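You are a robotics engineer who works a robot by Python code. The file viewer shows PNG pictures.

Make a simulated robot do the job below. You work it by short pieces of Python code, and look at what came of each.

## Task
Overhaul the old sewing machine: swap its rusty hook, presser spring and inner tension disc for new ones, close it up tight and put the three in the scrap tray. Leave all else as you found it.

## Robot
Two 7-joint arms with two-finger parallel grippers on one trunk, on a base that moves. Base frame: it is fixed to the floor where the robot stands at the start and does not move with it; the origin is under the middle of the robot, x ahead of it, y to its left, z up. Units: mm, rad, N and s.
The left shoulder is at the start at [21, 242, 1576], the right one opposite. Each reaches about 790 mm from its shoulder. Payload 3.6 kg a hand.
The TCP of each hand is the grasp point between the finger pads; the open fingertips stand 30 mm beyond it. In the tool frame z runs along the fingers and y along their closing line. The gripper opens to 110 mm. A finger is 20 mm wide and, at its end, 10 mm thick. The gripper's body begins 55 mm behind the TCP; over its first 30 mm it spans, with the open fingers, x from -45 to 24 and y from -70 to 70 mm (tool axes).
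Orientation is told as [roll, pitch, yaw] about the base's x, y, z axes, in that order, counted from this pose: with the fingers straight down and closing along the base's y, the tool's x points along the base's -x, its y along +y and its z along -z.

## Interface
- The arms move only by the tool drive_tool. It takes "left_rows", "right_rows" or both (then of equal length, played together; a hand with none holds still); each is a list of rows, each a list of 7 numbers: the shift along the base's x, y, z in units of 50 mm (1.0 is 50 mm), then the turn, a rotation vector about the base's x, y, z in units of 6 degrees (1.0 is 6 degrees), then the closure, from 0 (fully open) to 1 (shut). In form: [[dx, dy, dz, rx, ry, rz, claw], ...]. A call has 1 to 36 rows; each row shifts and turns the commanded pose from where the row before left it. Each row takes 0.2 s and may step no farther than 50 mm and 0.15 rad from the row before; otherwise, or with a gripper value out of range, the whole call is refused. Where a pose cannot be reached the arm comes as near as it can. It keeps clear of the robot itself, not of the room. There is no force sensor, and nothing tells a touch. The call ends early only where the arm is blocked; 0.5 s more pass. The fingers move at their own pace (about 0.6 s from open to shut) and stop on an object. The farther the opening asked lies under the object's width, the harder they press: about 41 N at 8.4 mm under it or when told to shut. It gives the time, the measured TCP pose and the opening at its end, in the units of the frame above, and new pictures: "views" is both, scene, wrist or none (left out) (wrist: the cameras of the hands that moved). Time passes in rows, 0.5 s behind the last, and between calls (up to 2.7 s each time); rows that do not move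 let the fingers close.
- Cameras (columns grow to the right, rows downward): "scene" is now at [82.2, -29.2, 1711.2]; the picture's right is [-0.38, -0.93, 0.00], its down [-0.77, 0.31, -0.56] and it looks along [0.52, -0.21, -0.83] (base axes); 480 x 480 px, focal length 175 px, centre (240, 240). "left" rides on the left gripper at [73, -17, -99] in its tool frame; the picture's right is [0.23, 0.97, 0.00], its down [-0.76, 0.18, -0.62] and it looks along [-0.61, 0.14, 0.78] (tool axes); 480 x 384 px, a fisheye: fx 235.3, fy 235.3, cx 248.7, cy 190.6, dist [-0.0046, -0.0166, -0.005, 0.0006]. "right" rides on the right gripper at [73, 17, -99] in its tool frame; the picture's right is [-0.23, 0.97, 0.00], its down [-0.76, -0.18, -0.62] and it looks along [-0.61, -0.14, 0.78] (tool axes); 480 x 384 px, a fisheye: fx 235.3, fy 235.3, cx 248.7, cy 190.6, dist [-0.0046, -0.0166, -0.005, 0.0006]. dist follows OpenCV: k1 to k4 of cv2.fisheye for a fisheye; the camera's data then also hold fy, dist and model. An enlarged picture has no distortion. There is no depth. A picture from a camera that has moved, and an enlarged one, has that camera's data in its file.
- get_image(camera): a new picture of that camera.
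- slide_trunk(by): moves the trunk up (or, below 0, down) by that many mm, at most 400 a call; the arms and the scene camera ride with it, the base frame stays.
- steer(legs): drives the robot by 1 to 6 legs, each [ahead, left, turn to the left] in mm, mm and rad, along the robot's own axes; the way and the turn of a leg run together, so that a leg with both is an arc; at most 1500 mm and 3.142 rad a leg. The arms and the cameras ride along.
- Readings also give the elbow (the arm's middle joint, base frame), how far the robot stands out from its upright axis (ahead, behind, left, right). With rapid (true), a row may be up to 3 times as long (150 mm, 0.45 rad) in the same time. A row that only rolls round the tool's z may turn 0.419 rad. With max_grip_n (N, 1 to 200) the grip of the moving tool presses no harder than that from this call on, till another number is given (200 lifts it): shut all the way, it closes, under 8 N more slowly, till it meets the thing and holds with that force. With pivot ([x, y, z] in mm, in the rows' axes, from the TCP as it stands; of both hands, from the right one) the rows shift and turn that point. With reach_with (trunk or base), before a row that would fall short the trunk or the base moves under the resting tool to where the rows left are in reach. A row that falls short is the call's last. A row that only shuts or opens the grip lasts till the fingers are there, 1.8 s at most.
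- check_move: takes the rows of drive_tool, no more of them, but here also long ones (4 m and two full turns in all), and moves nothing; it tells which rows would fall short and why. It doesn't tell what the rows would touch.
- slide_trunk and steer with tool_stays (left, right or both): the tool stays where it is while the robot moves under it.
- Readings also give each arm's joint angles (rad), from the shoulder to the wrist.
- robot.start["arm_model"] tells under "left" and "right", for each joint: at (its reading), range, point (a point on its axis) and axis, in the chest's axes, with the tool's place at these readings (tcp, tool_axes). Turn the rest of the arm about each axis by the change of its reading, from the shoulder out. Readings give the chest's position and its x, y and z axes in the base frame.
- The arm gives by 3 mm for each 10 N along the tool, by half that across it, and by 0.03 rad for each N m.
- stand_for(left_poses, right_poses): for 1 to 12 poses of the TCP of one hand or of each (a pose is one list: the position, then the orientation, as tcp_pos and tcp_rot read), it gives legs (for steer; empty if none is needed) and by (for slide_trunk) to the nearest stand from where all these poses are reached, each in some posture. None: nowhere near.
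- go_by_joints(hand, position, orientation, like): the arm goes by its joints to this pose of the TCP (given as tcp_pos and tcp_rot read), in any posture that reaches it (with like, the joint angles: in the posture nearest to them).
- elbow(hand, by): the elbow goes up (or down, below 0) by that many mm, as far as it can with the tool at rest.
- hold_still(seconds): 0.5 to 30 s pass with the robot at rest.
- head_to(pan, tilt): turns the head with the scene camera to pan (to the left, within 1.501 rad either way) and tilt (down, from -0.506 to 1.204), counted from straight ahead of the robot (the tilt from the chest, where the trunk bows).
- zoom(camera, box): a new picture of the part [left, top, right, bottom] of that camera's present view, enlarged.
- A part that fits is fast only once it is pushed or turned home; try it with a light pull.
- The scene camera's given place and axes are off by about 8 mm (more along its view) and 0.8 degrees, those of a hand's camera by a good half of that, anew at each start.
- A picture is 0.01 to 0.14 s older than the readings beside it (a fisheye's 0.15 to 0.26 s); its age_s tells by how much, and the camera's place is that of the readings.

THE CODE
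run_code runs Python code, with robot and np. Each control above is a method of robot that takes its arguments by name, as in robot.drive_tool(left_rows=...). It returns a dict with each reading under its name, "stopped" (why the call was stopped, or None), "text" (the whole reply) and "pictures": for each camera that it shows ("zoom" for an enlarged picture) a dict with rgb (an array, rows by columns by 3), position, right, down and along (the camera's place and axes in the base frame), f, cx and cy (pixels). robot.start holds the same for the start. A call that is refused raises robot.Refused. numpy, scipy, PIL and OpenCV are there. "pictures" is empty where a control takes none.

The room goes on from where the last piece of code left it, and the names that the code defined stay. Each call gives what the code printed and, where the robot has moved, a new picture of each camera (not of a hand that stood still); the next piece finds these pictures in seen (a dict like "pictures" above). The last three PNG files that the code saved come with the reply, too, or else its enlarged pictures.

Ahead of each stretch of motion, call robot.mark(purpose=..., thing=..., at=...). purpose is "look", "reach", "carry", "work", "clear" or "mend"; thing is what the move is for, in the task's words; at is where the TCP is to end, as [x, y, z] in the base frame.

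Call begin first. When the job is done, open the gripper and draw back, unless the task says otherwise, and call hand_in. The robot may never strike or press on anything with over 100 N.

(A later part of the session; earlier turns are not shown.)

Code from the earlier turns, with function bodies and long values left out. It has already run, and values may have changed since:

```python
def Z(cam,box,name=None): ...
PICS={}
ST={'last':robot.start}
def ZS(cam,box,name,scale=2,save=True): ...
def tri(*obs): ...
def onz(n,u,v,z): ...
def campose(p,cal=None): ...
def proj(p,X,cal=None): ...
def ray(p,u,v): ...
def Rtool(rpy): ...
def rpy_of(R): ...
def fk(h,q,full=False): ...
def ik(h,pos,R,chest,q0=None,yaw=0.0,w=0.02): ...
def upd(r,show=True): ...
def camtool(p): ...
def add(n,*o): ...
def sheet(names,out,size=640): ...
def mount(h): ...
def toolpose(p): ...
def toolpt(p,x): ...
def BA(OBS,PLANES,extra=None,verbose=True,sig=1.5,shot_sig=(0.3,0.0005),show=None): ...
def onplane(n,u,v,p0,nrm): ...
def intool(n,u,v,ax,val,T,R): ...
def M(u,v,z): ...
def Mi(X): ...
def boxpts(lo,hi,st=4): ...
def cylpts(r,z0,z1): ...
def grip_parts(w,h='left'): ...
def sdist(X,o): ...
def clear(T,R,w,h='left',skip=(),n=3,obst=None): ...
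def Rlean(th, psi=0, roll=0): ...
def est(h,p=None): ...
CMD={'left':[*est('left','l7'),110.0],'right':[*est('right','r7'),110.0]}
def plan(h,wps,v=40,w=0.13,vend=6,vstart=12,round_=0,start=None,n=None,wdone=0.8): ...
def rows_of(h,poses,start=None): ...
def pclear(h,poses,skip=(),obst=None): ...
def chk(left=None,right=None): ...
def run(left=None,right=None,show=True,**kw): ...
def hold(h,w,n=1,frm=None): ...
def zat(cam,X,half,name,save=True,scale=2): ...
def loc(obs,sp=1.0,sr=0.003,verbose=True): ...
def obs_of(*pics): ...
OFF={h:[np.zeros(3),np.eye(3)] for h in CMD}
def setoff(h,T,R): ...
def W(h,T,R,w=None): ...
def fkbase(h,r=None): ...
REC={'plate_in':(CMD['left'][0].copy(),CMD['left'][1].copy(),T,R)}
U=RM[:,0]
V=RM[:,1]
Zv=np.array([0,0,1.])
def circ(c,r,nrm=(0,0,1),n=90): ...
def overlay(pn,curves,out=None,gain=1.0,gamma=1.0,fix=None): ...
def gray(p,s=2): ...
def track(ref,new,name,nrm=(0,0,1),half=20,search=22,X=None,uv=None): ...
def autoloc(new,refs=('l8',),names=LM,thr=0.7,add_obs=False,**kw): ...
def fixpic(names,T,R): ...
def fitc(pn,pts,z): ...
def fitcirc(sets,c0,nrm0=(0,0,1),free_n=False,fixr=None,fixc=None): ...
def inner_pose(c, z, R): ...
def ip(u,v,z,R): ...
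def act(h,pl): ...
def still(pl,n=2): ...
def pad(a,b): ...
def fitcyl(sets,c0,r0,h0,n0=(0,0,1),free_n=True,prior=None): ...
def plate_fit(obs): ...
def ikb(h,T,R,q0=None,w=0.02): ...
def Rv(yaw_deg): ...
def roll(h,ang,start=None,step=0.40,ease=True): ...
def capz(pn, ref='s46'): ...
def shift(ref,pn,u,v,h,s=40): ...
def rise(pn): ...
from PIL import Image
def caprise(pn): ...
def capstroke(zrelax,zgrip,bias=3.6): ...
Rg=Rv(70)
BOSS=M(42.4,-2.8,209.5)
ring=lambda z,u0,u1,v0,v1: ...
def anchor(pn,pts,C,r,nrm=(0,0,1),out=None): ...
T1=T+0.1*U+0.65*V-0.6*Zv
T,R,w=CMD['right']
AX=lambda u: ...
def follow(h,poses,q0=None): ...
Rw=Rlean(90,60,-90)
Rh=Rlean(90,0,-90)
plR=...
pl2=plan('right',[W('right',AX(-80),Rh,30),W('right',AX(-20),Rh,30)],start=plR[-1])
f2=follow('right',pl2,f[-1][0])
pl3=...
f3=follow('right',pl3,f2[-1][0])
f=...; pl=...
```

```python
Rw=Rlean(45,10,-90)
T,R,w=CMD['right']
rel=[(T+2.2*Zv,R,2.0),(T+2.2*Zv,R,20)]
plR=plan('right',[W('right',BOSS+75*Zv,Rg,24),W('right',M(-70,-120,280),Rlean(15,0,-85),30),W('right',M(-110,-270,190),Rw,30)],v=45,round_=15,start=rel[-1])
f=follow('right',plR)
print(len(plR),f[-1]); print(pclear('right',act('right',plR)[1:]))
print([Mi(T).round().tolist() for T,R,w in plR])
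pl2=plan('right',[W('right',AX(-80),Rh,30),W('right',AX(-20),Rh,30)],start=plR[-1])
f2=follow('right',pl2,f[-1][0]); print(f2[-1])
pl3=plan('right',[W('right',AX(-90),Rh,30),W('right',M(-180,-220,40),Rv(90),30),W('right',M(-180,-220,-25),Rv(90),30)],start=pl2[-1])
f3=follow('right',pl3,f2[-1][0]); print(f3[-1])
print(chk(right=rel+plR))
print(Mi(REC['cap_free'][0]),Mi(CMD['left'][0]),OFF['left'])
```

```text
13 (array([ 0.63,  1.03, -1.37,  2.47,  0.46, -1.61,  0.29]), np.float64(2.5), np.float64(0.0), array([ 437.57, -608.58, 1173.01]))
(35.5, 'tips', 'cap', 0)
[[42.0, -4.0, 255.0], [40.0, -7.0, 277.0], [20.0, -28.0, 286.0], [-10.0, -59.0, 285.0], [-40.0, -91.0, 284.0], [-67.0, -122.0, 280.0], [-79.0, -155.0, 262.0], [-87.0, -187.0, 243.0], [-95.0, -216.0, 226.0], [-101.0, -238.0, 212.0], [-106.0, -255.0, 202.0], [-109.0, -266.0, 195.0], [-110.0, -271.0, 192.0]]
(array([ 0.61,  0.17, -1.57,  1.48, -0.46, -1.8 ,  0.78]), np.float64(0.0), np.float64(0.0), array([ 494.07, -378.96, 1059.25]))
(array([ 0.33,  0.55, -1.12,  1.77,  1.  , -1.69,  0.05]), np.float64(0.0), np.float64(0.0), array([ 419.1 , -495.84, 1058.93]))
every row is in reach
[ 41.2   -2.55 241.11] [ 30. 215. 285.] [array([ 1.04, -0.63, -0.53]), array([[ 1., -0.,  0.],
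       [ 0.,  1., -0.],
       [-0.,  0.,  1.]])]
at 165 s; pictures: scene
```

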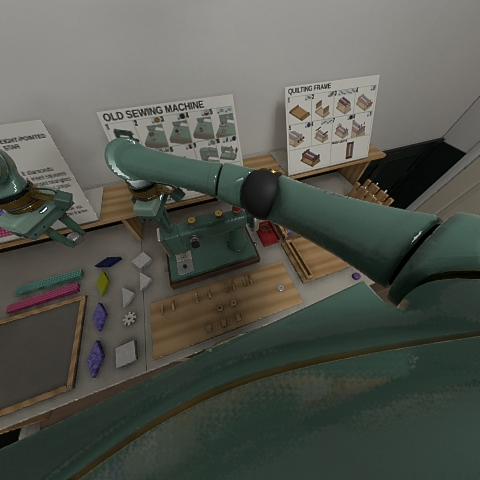

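```python
plR=plan('right',[W('right',BOSS+75*Zv,Rg,24),W('right',M(-70,-120,270),Rlean(15,0,-85),30),W('right',M(-95,-280,110),Rw,30)],v=45,round_=15,start=rel[-1])
f=follow('right',plR); print(len(plR),f[-1],pclear('right',act('right',plR)[1:]))
Tc,Rc_,_=REC['cap_free']
plL=plan('left',[(Tc+42*Zv+20*V,Rc_,0),(Tc+34*Zv,Rc_,0),(Tc+9.5*Zv,Rc_,0)],v=36,round_=8,vend=3)
print(len(plL),[(T-Tc).round(1).tolist() for T,R,w in plL])
robot.mark(purpose='clear',thing='new presser spring',at=M(-95,-280,110).tolist())
r=run(right=rel+plR[:7],show=False)
zat('scene',M(42.4,-2.8,225),45,'s77')
robot.mark(purpose='carry',thing='presser cap',at=Tc.tolist())
a,b=pad(still(plL),plR[7:])
r=run(left=a,right=b)
ZS('scene',PICS['s46']['box'],'s78'); ZS('left',PICS['l44']['box'],'l78')
sheet(['s64','s77'],'a'); sheet(['s62','s78'],'b'); sheet(['l62','l78'],'c')
```

```text
14 (array([ 0.76,  0.99, -1.66,  2.22,  0.21, -1.36,  0.41]), np.float64(0.0), np.float64(0.0), array([ 455.86, -600.8 , 1174.39])) (34.1, 'tips', 'cap', 0)
10 [[-0.3, 205.6, 43.8], [-0.1, 180.3, 43.5], [0.1, 145.9, 43.2], [0.4, 111.2, 42.9], [0.6, 76.5, 42.5], [0.8, 42.1, 42.2], [0.6, 14.0, 39.2], [0.0, 1.0, 27.3], [0.0, 0.0, 14.8], [0.0, 0.0, 9.5]]
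left t 169.4 err [ 2.89 -0.23  1.81] rot [0.24 0.17 0.17] w 26.9 q [ 1.5   0.27 -1.59  1.32  2.02 -1.81  2.58] elb [ 632.   182.4 1287.4]
right t 169.4 err [-0.59  0.51 -2.09] rot [-0.07  0.13 -0.03] w 29.9 q [ 0.6   0.99 -1.48  2.22  0.21 -1.35  0.3 ] elb [ 434.9 -602.2 1157.1]
at 169 s; pictures: scene, right, left, a.png, b.png, c.png
```

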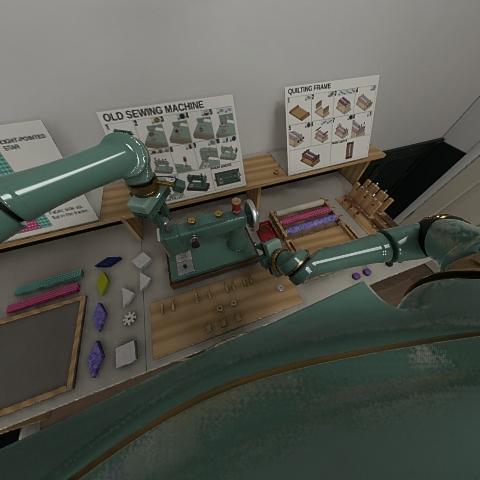

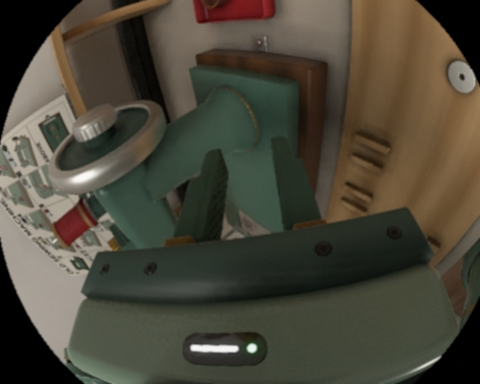

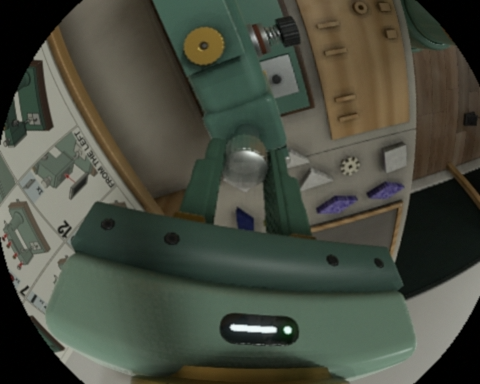

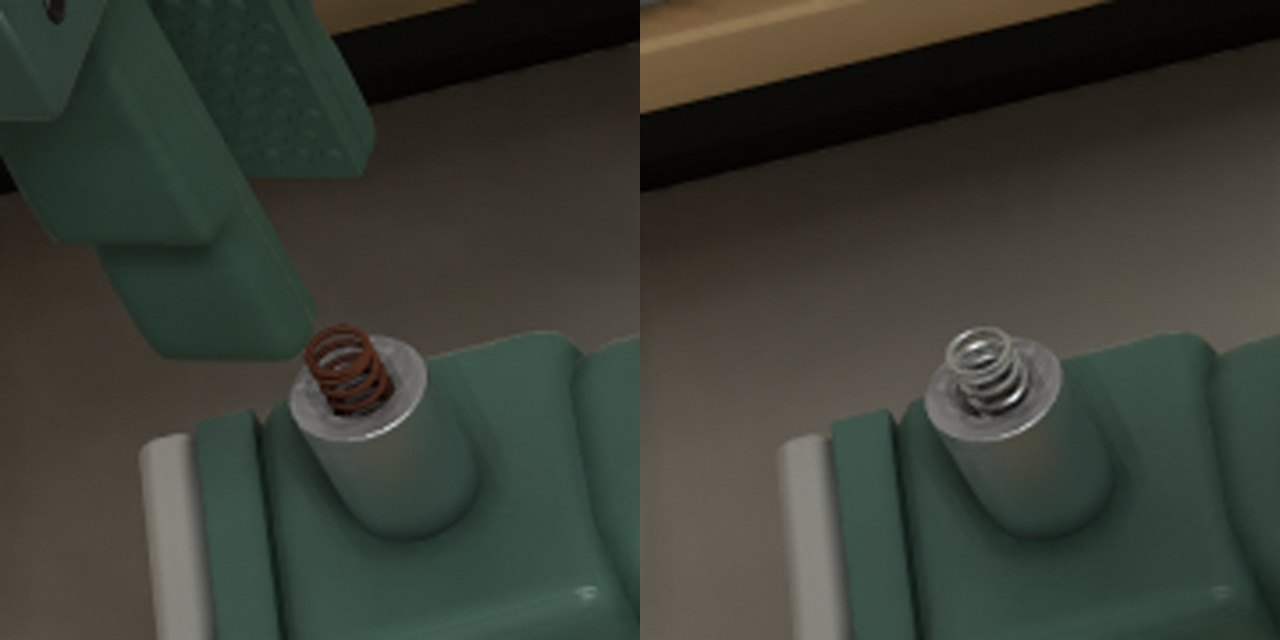

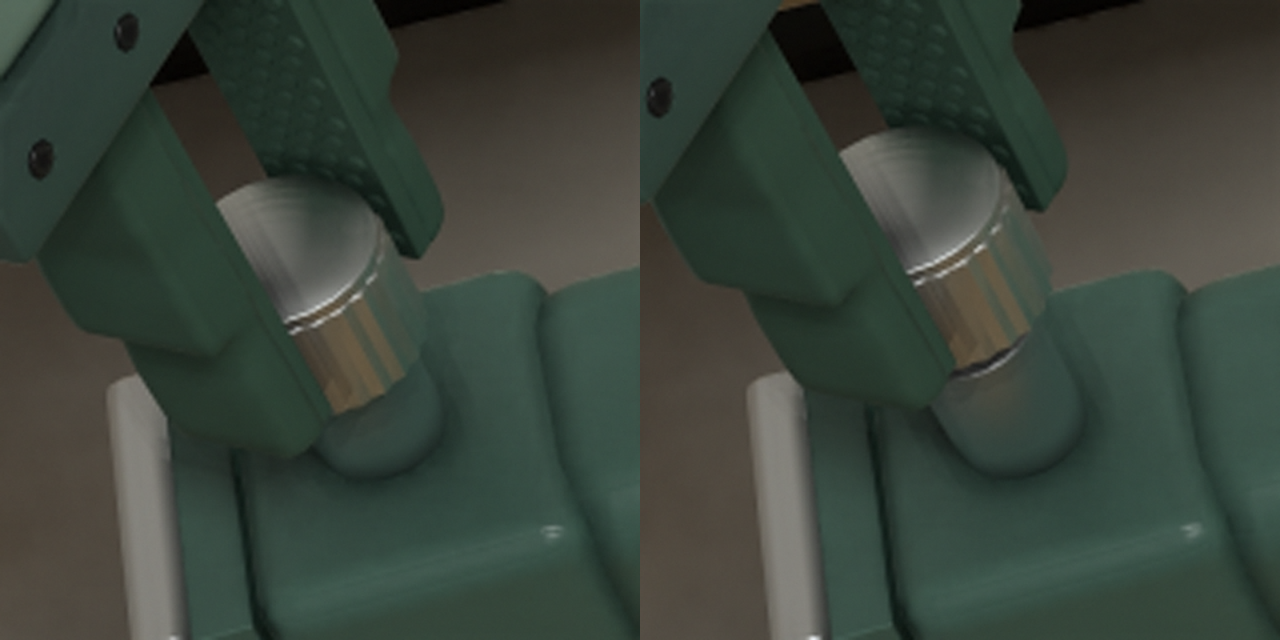

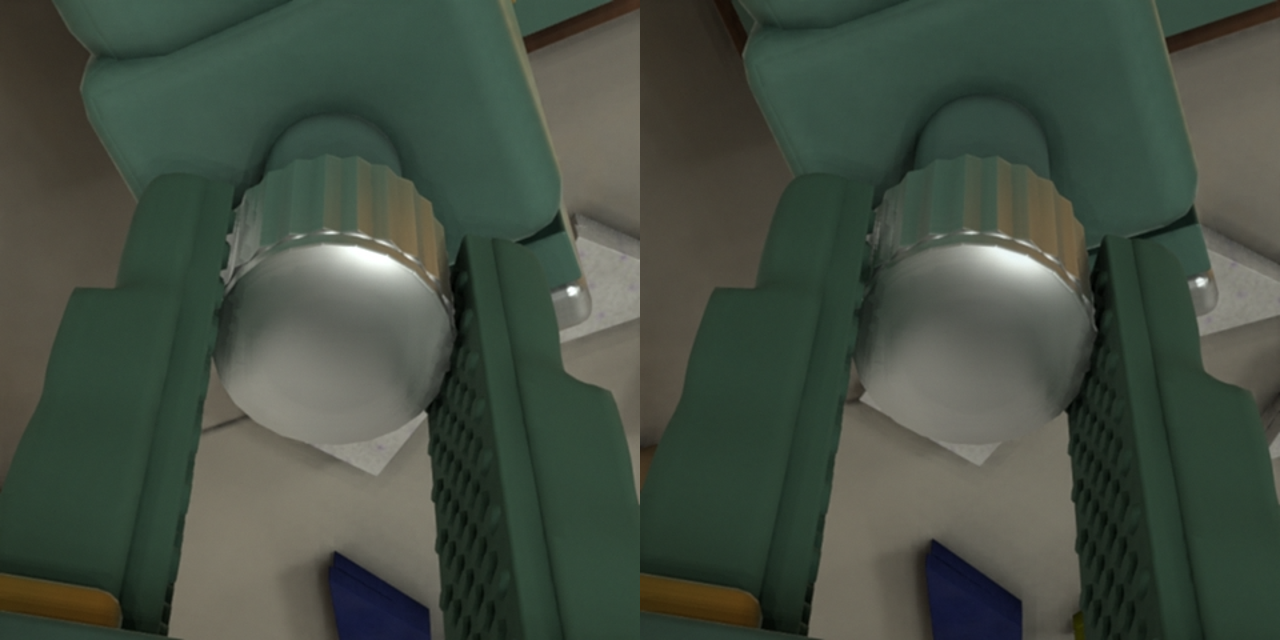

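```python
def jac(pn,X): return np.stack([proj(pn,X+e*.5)-proj(pn,X-e*.5) for e in (U,V,Zv)],1)
def capdisp(sn,ln,sref='s62',lref='l62'):
    a,sa=shift(sref,sn,500,400,70,s=50); b,sb=shift(sref,sn,800,430,40)
    c,sc=shift(lref,ln,500,195,50,s=40)
    A=np.vstack([jac(sref,M(42.4,-2.8,226)),-jac(lref,M(42.4,-2.8,186)+10*CMD['left'][1][:,0])])
    d,*_=np.linalg.lstsq(A,np.concatenate([a-b,c]),rcond=None)
    print('disp',d.round(2),'res',(A@d-np.concatenate([a-b,c])).round(1),'scores',round(sa,2),round(sb,2),round(sc,2)); return d
d=capdisp('s78','l78')
# where the cap stood on its thread, against the free pose
a,_=shift('s62','s61',500,400,70); b,_=shift('s62','s61',800,430,40); print(a-b, jac('s62',M(42.4,-2.8,226)))
c,_=shift('l62','l61',500,195,50); c2,_=shift('l62','l61',500,365,60); print(c,c2,jac('l62',M(42.4,-2.8,186)))
```

```text
disp [ 0.97 -1.36  9.  ] res [ 3.1  0.3 -0.5 -3.1] scores 0.98 0.99 0.93
[10.62 27.58] [[ -1.04 -10.67  -3.77]
 [ -7.64   2.68  -6.69]]
[ 7.33 11.02] [ 11.72 -14.29] [[-10.     3.62  -0.13]
 [  3.24   9.22   4.8 ]]
at 169 s; pictures: none, as the robot has not moved
```

```python
T,R,w=CMD['left']
pl=plan('left',[(T-0.95*U+1.4*V-3.5*Zv,R,0)],v=3,vend=2,vstart=3)
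r=run(left=still(pl))
ZS('scene',PICS['s46']['box'],'s79'); ZS('left',PICS['l44']['box'],'l79')
d=capdisp('s79','l79'); sheet(['s79','l79'],'a')
```

```text
left t 170.3 err [ 1.07 -0.77  1.21] rot [0.26 0.01 0.17] w 26.9 q [ 1.49  0.27 -1.59  1.33  2.02 -1.8   2.59] elb [ 633.8  183.  1280.8]
disp [-0.45 -0.04  5.69] res [ 0.8  0.1 -0.1 -0.8] scores 0.98 0.99 0.91
at 170 s; pictures: scene, left, s79.png, l79.png, a.png
```

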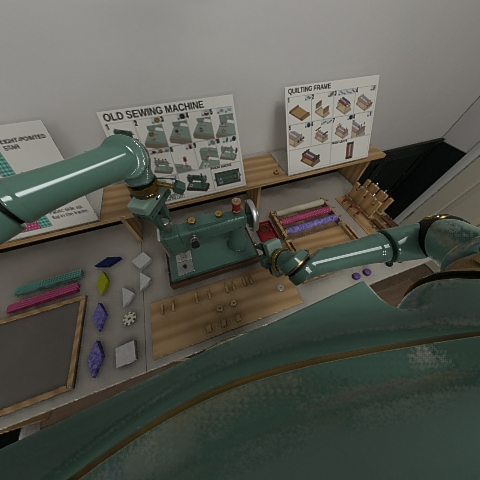

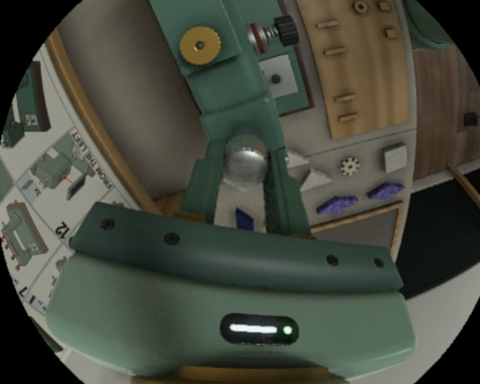

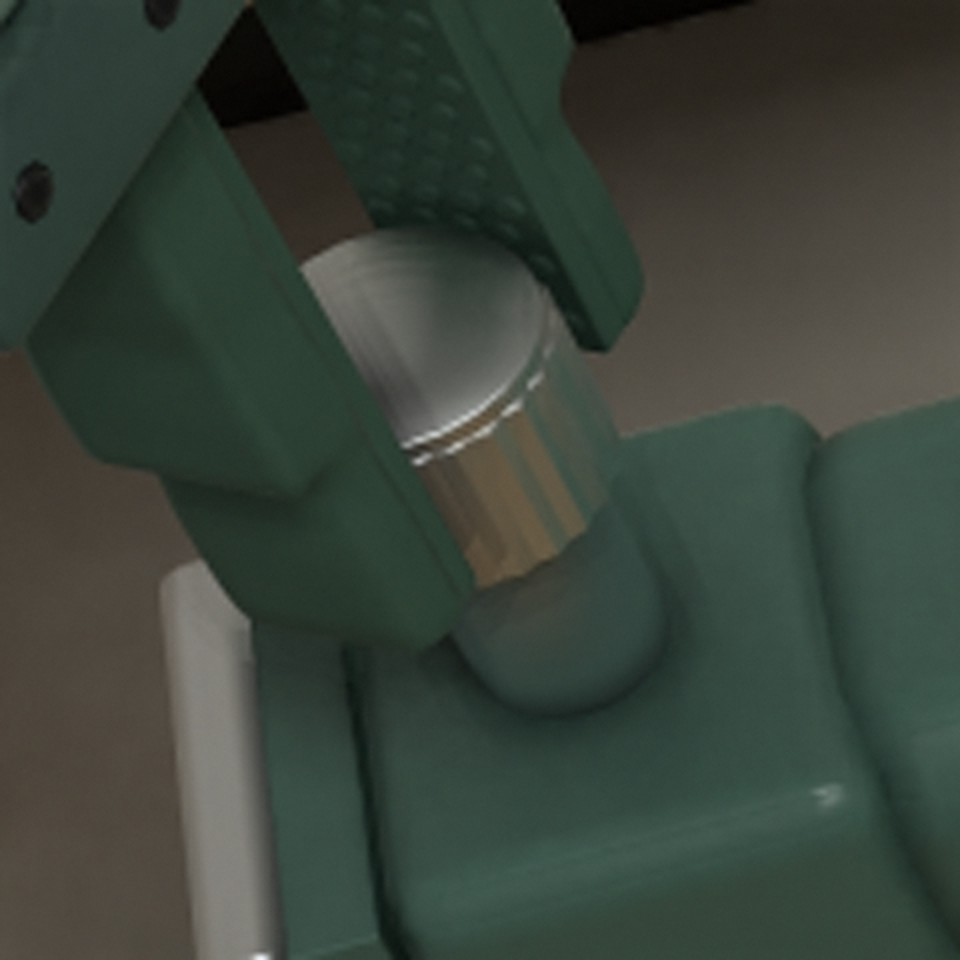

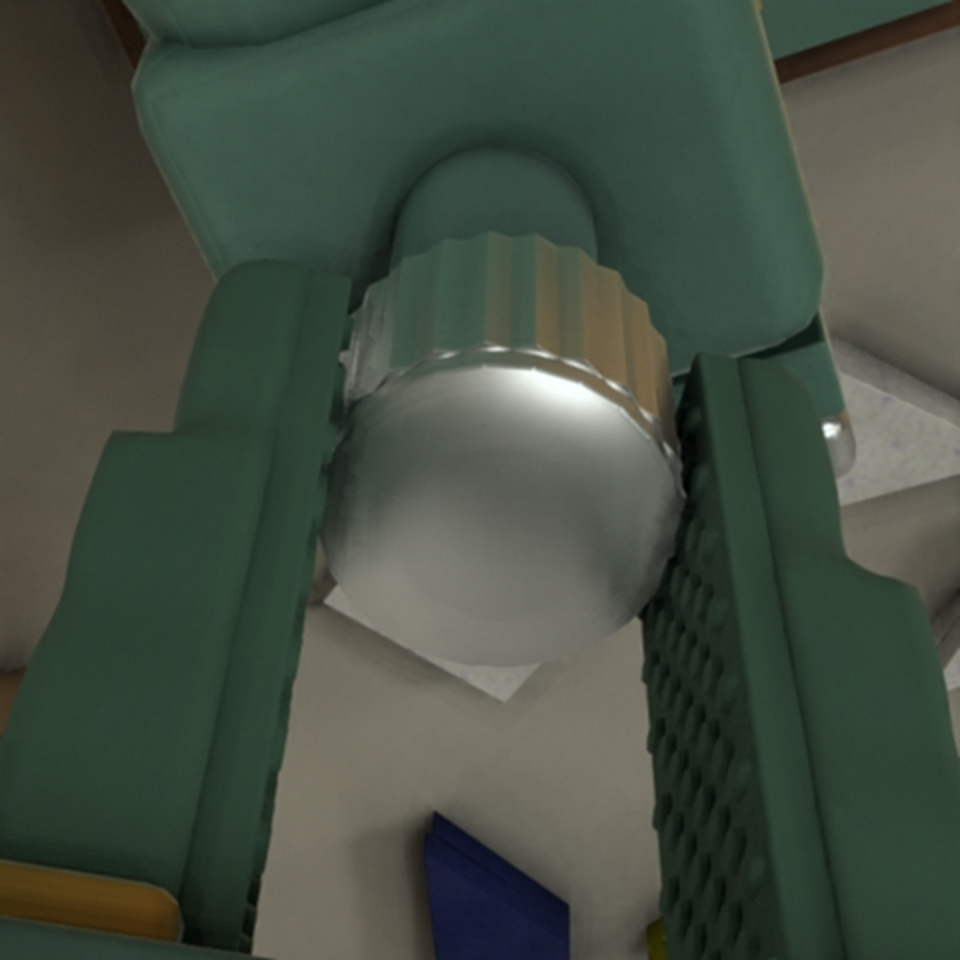

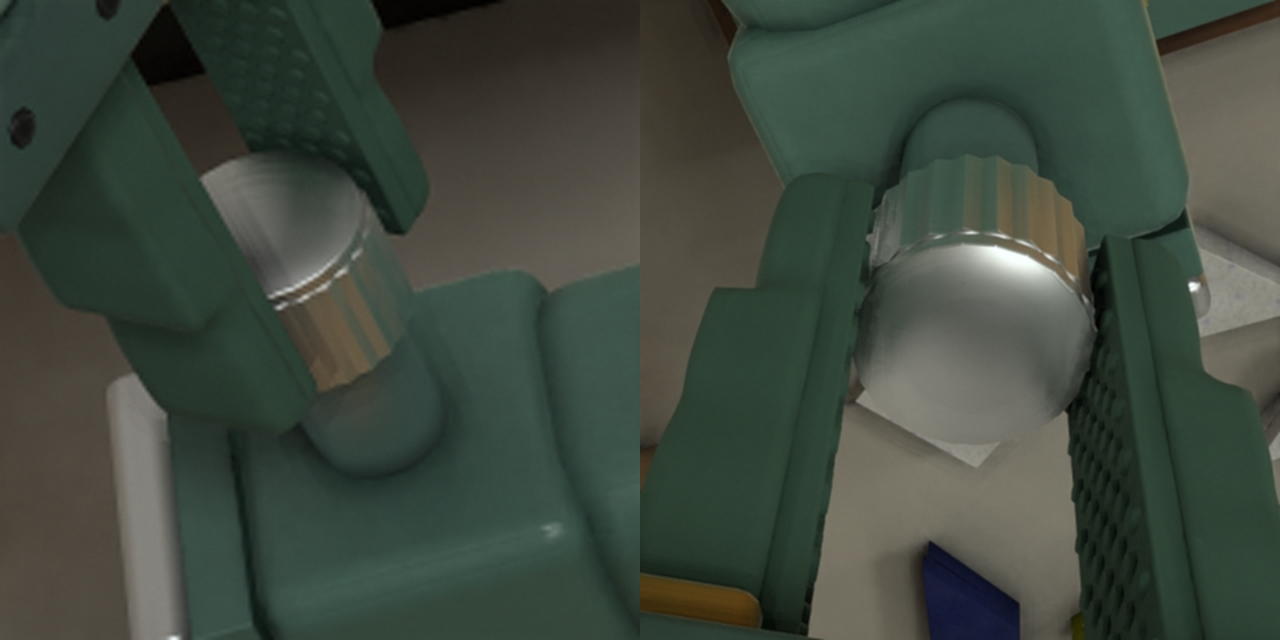

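```python
T,R,w=CMD['left']
pl=plan('left',[(T+0.25*U+0.25*V-1.0*Zv,R,0),(T+0.25*U+0.25*V-7.5*Zv,R,0)],v=2.5,vend=2,vstart=3)
r=run(left=still(pl))
ZS('scene',PICS['s46']['box'],'s80'); ZS('left',PICS['l44']['box'],'l80')
d=capdisp('s80','l80'); print(caprise('s80'))
if d[2]<-0.5:
    T,R,w=CMD['left']
    r=run(left=still(plan('left',[(T-4.6*Zv,R,0)],v=2.5,vend=2,vstart=3)))
    ZS('scene',PICS['s46']['box'],'s81'); ZS('left',PICS['l44']['box'],'l81')
    d=capdisp('s81','l81'); print(caprise('s81')); sheet(['s81','l81'],'a')
```

```text
left t 171.6 err [ 1.41 -0.51  4.51] rot [ 0.04 -0.12  0.17] w 26.9 q [ 1.48  0.28 -1.59  1.33  2.   -1.79  2.58] elb [ 631.1  183.3 1282.4]
disp [-0.04  0.8   2.28] res [ 1.7  0.2 -0.3 -1.7] scores 0.98 0.99 0.91
(6.62, 0.92)
at 172 s; pictures: scene, left, s80.png, l80.png
```

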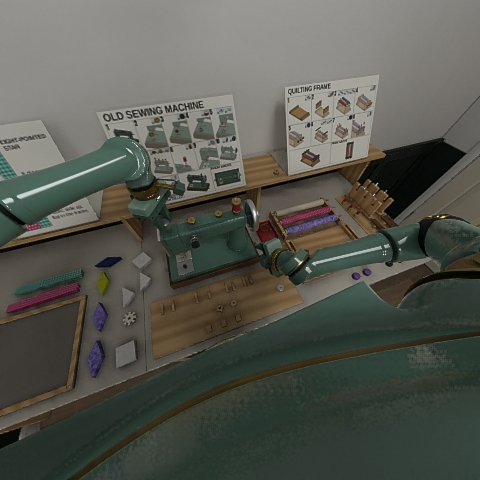

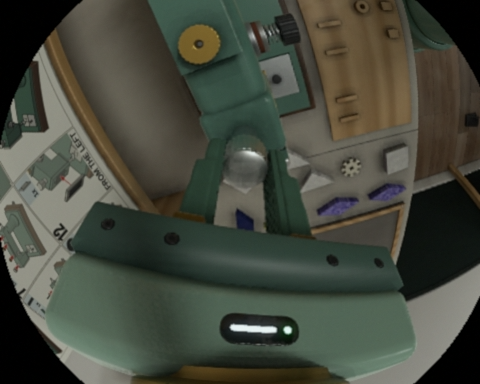

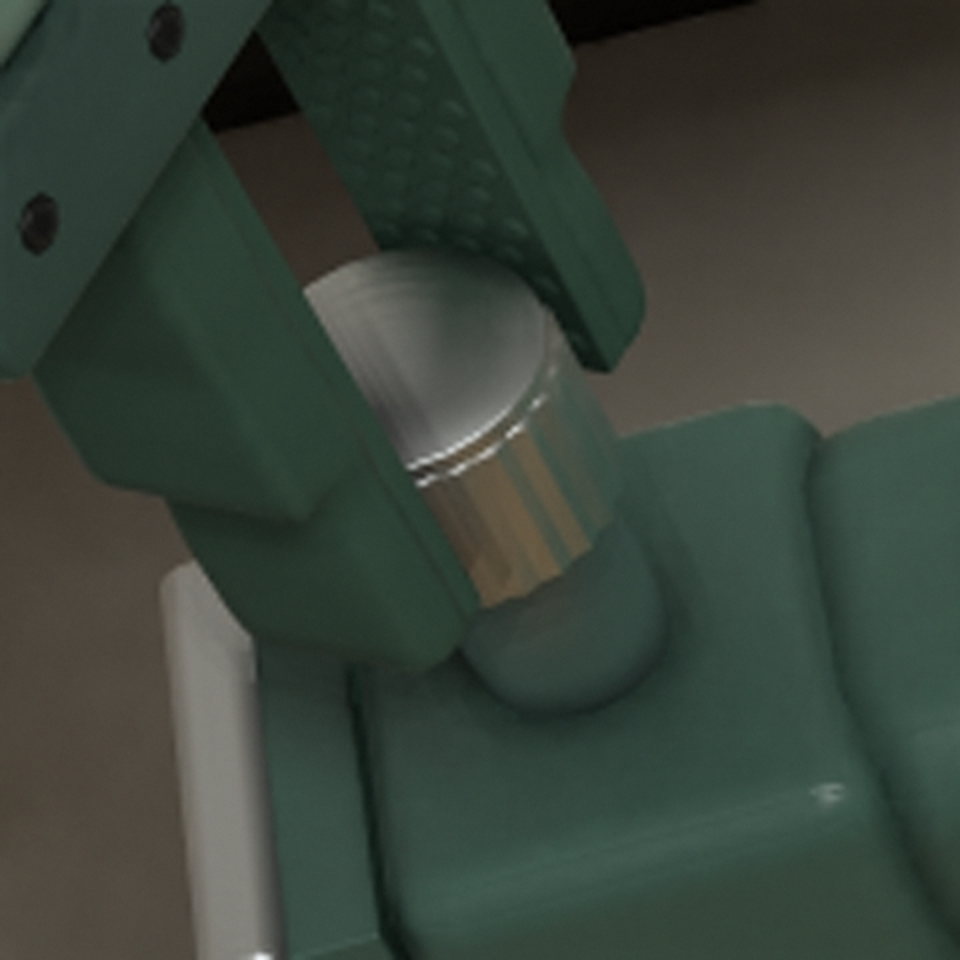

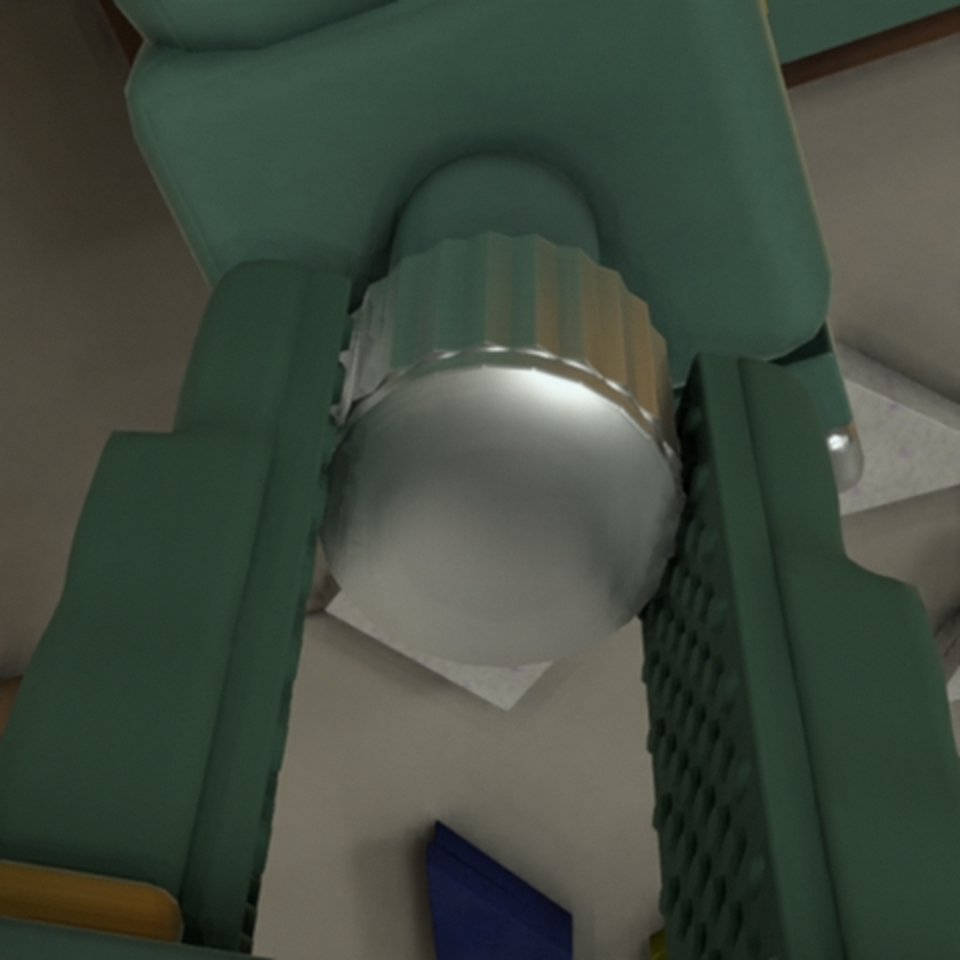

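```python
T,R,w=CMD['left']
pl=[(T+2.3*Zv,R,0),(T+2.3*Zv-0.4*V,R,0),(T+2.3*Zv-0.8*V,R,0),(T+1.2*Zv-0.8*V,R,0),(T-0.8*V,R,0)]
r=run(left=still(pl))
ZS('scene',PICS['s46']['box'],'s81'); ZS('left',PICS['l44']['box'],'l81')
d=capdisp('s81','l81'); print(caprise('s81')); sheet(['s81','l81'],'a')
```

```text
left t 173.1 err [1.55 0.29 4.51] rot [ 0.23 -0.04  0.  ] w 26.9 q [ 1.48  0.27 -1.59  1.32  2.01 -1.8   2.57] elb [ 631.8  183.6 1282.8]
disp [-0.11  0.91  2.33] res [ 2.5  0.3 -0.4 -2.5] scores 0.98 0.99 0.91
(6.61, 0.94)
at 173 s; pictures: scene, s81.png, l81.png, a.png
```

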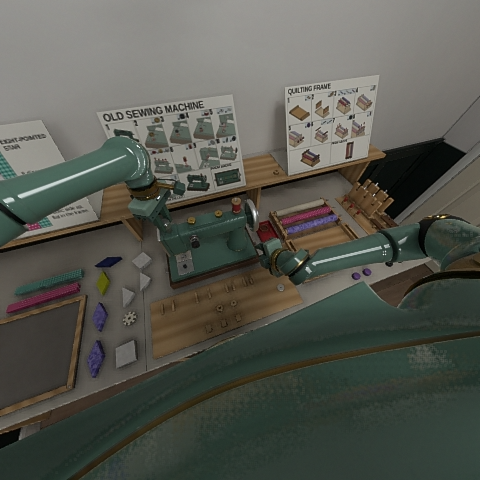

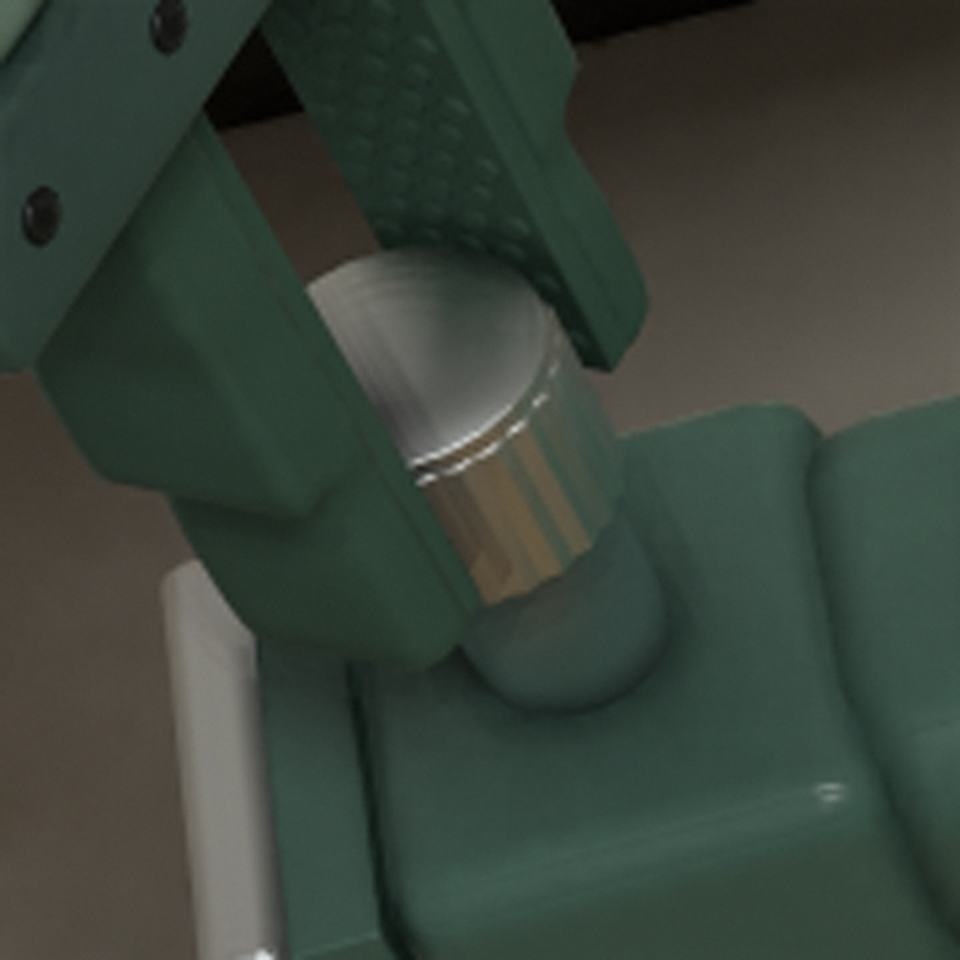

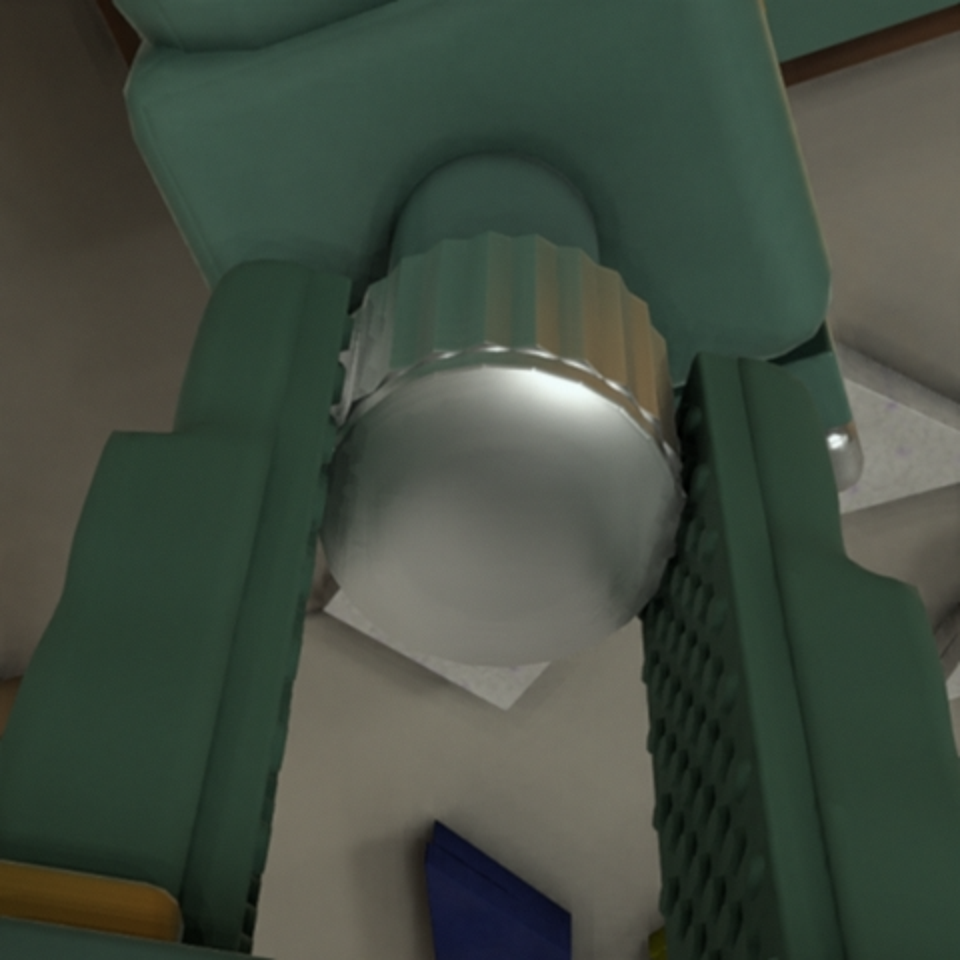

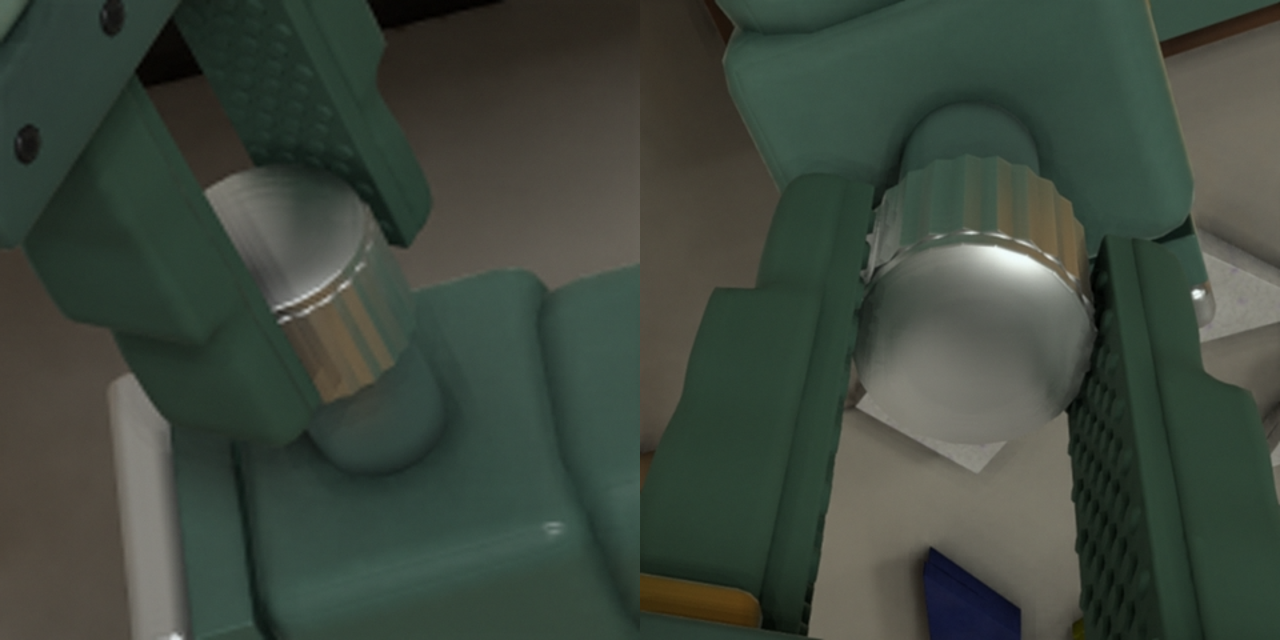

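```python
def edges(pn,pts,C,r,nrm=(0,0,1)):
    pass
def big(pn,box,out,k=3,gamma=0.8):
    im=Image.fromarray(PICS[pn]['rgb']).resize((960,960),Image.BICUBIC).crop(box); im=im.resize((im.width*k,im.height*k),Image.BICUBIC)
    a=(255*(np.array(im)/255.)**gamma).astype(np.uint8); return Image.fromarray(a)
def side(ims,out):
    Wd=Image.new('RGB',(sum(i.width for i in ims),max(i.height for i in ims))); x=0
    for i in ims: Wd.paste(i,(x,0)); x+=i.width
    Wd.save(out+'.png')
for n in ('s62','s79','s80','s81'):
    a,sa=shift('s61',n,470,350,50,s=50); b,sb=shift('s61',n,800,430,40); print(n,(a-b).round(1),round(sa,2))
print(jac('s61',M(42.4,-2.8,226)))
def prof(pn,y0,y1):
    g=gray(pn); return g[y0//2:y1//2].mean(0)
for n in ('l61','l62','l79','l80','l81'):
    c,sc=shift('l61',n,505,195,24,s=40); c2,sc2=shift('l61',n,500,610,60,s=40); c3,sc3=shift('l61',n,730,420,60,s=40); c4,sc4=shift('l61',n,290,330,50,s=40); c5,sc5=shift('l61',n,170,90,60,s=40)
    print(n,'boss',c.round(1),round(sc,2),'cap',c2.round(1),round(sc2,2),'fingers',c3.round(1),c4.round(1),'corner',c5.round(1))
side([big('l61',(320,130,700,480),'',2),big('l81',(320,130,700,480),'',2)],'a')
side([big('s61',(380,400,720,740),'',2),big('s81',(380,400,720,740),'',2)],'b')
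```

```text
s62 [-12.5 -24.5] 0.99
s79 [-36.7 -59.4] 0.99
s80 [-33.6 -36.6] 0.99
s81 [-33.8 -37.2] 0.99
[[ -1.05 -10.73  -3.79]
 [ -7.68   2.69  -6.73]]
l61 boss [ 0. -0.] 1.0 cap [-0.1 -0. ] 1.0 fingers [0. 0.] [0.1 0. ] corner [-0.  0.]
l62 boss [-10.1  -9.9] 0.98 cap [34.9  4.8] 0.82 fingers [-5.4 -0.9] [5.2 1.5] corner [-7.7 15.1]
l79 boss [-12.4 -33.7] 0.98 cap [  5.2 -33.9] 0.74 fingers [-5. -2.] [5.4 1.3] corner [  6.7 -30. ]
l80 boss [-10.4 -27.3] 0.98 cap [ -2.  -33.1] 0.74 fingers [-5.4 -0.1] [5.3 1.5] corner [  0.3 -27.2]
l81 boss [-10.7 -27.4] 0.98 cap [ -2.2 -32.3] 0.74 fingers [-5.4  0.4] [5.3 1.5] corner [ -0.5 -26.2]
at 173 s; pictures: a.png, b.png
```

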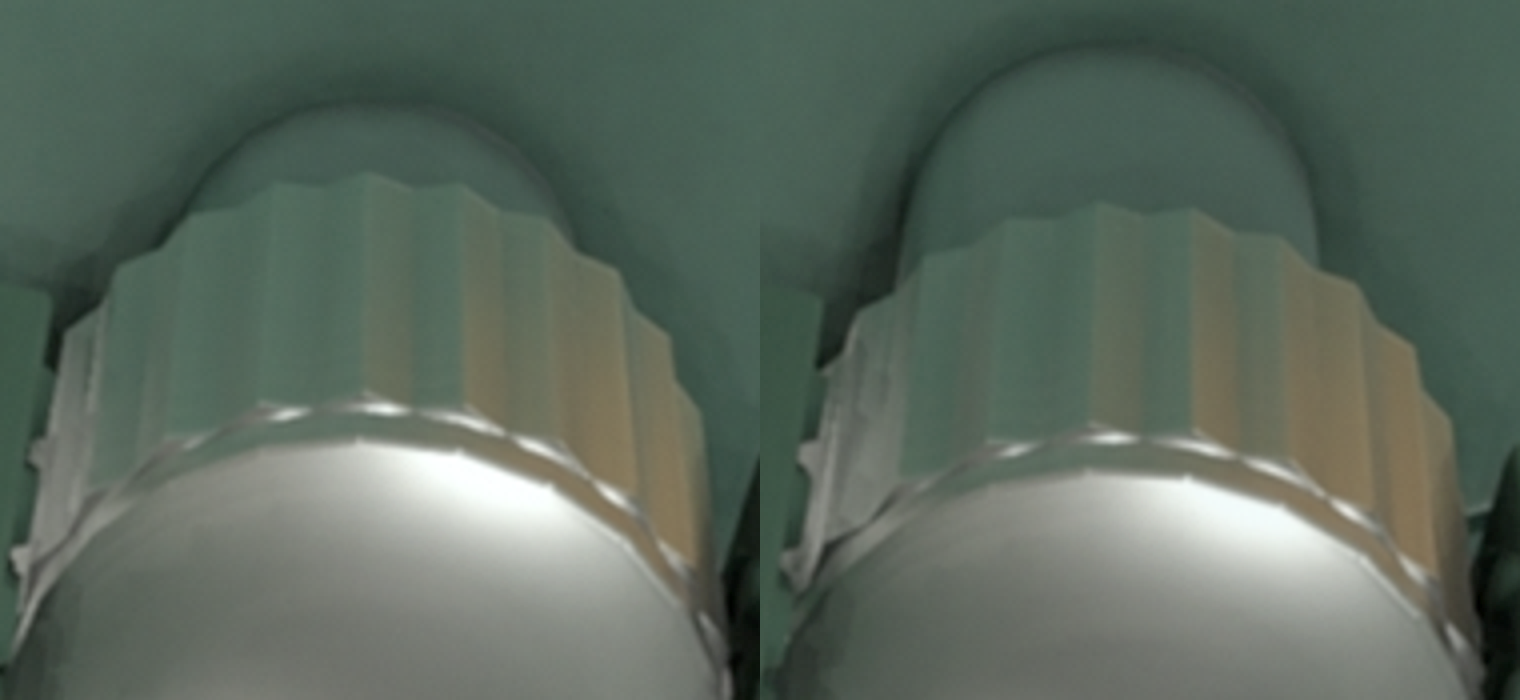

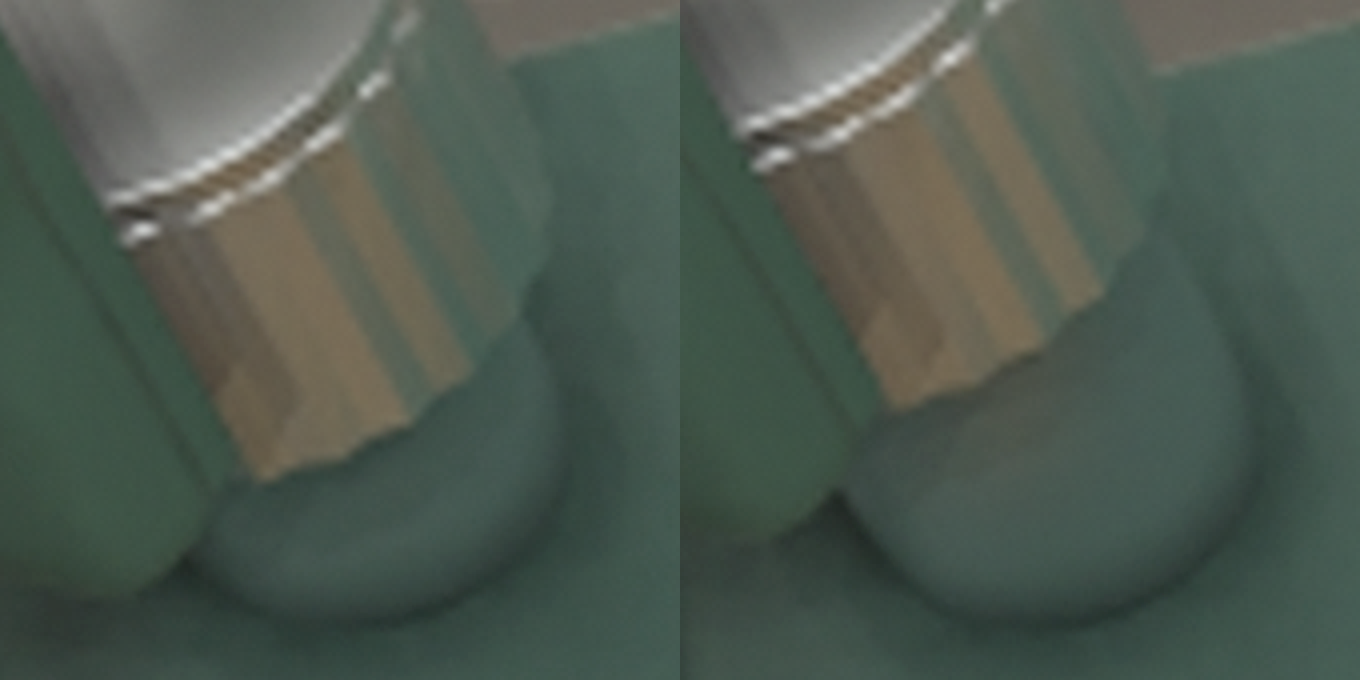

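```python
def capoff(sn,ln):
    a,sa=shift('s61',sn,470,350,50,s=50); b,sb=shift('s61',sn,800,430,40); c,sc=shift('l61',ln,505,195,24,s=40)
    A=np.vstack([jac('s61',M(42.4,-2.8,226)),-jac('l61',M(42.4,-2.8,186))[:1]])
    d=np.linalg.solve(A,np.concatenate([a-b,c[:1]])); print('off axis',d.round(2),round(sa,2),round(sb,2),round(sc,2)); return d
capoff('s81','l81')
T,R,w=CMD['left']; dl=0.75*U-0.1*V
pl=[(T+4.6*Zv,R,0),(T+4.6*Zv+dl,R,0),(T+3.2*Zv+dl,R,0),(T+1.6*Zv+dl,R,0),(T+dl,R,0)]
r=run(left=still(pl))
ZS('scene',PICS['s46']['box'],'s82'); ZS('left',PICS['l44']['box'],'l82')
d=capoff('s82','l82'); sheet(['s82','l82'],'a')
```

```text
off axis [-0.85  0.82  6.83] 0.99 0.99 0.98
left t 174.6 err [ 0.2  -0.47  1.31] rot [0.34 0.02 0.12] w 26.9 q [ 1.48  0.27 -1.59  1.33  2.   -1.79  2.58] elb [ 634.7  184.4 1280.2]
off axis [-0.94  0.01  3.17] 0.99 0.99 0.98
at 175 s; pictures: scene, left, s82.png, l82.png, a.png
```

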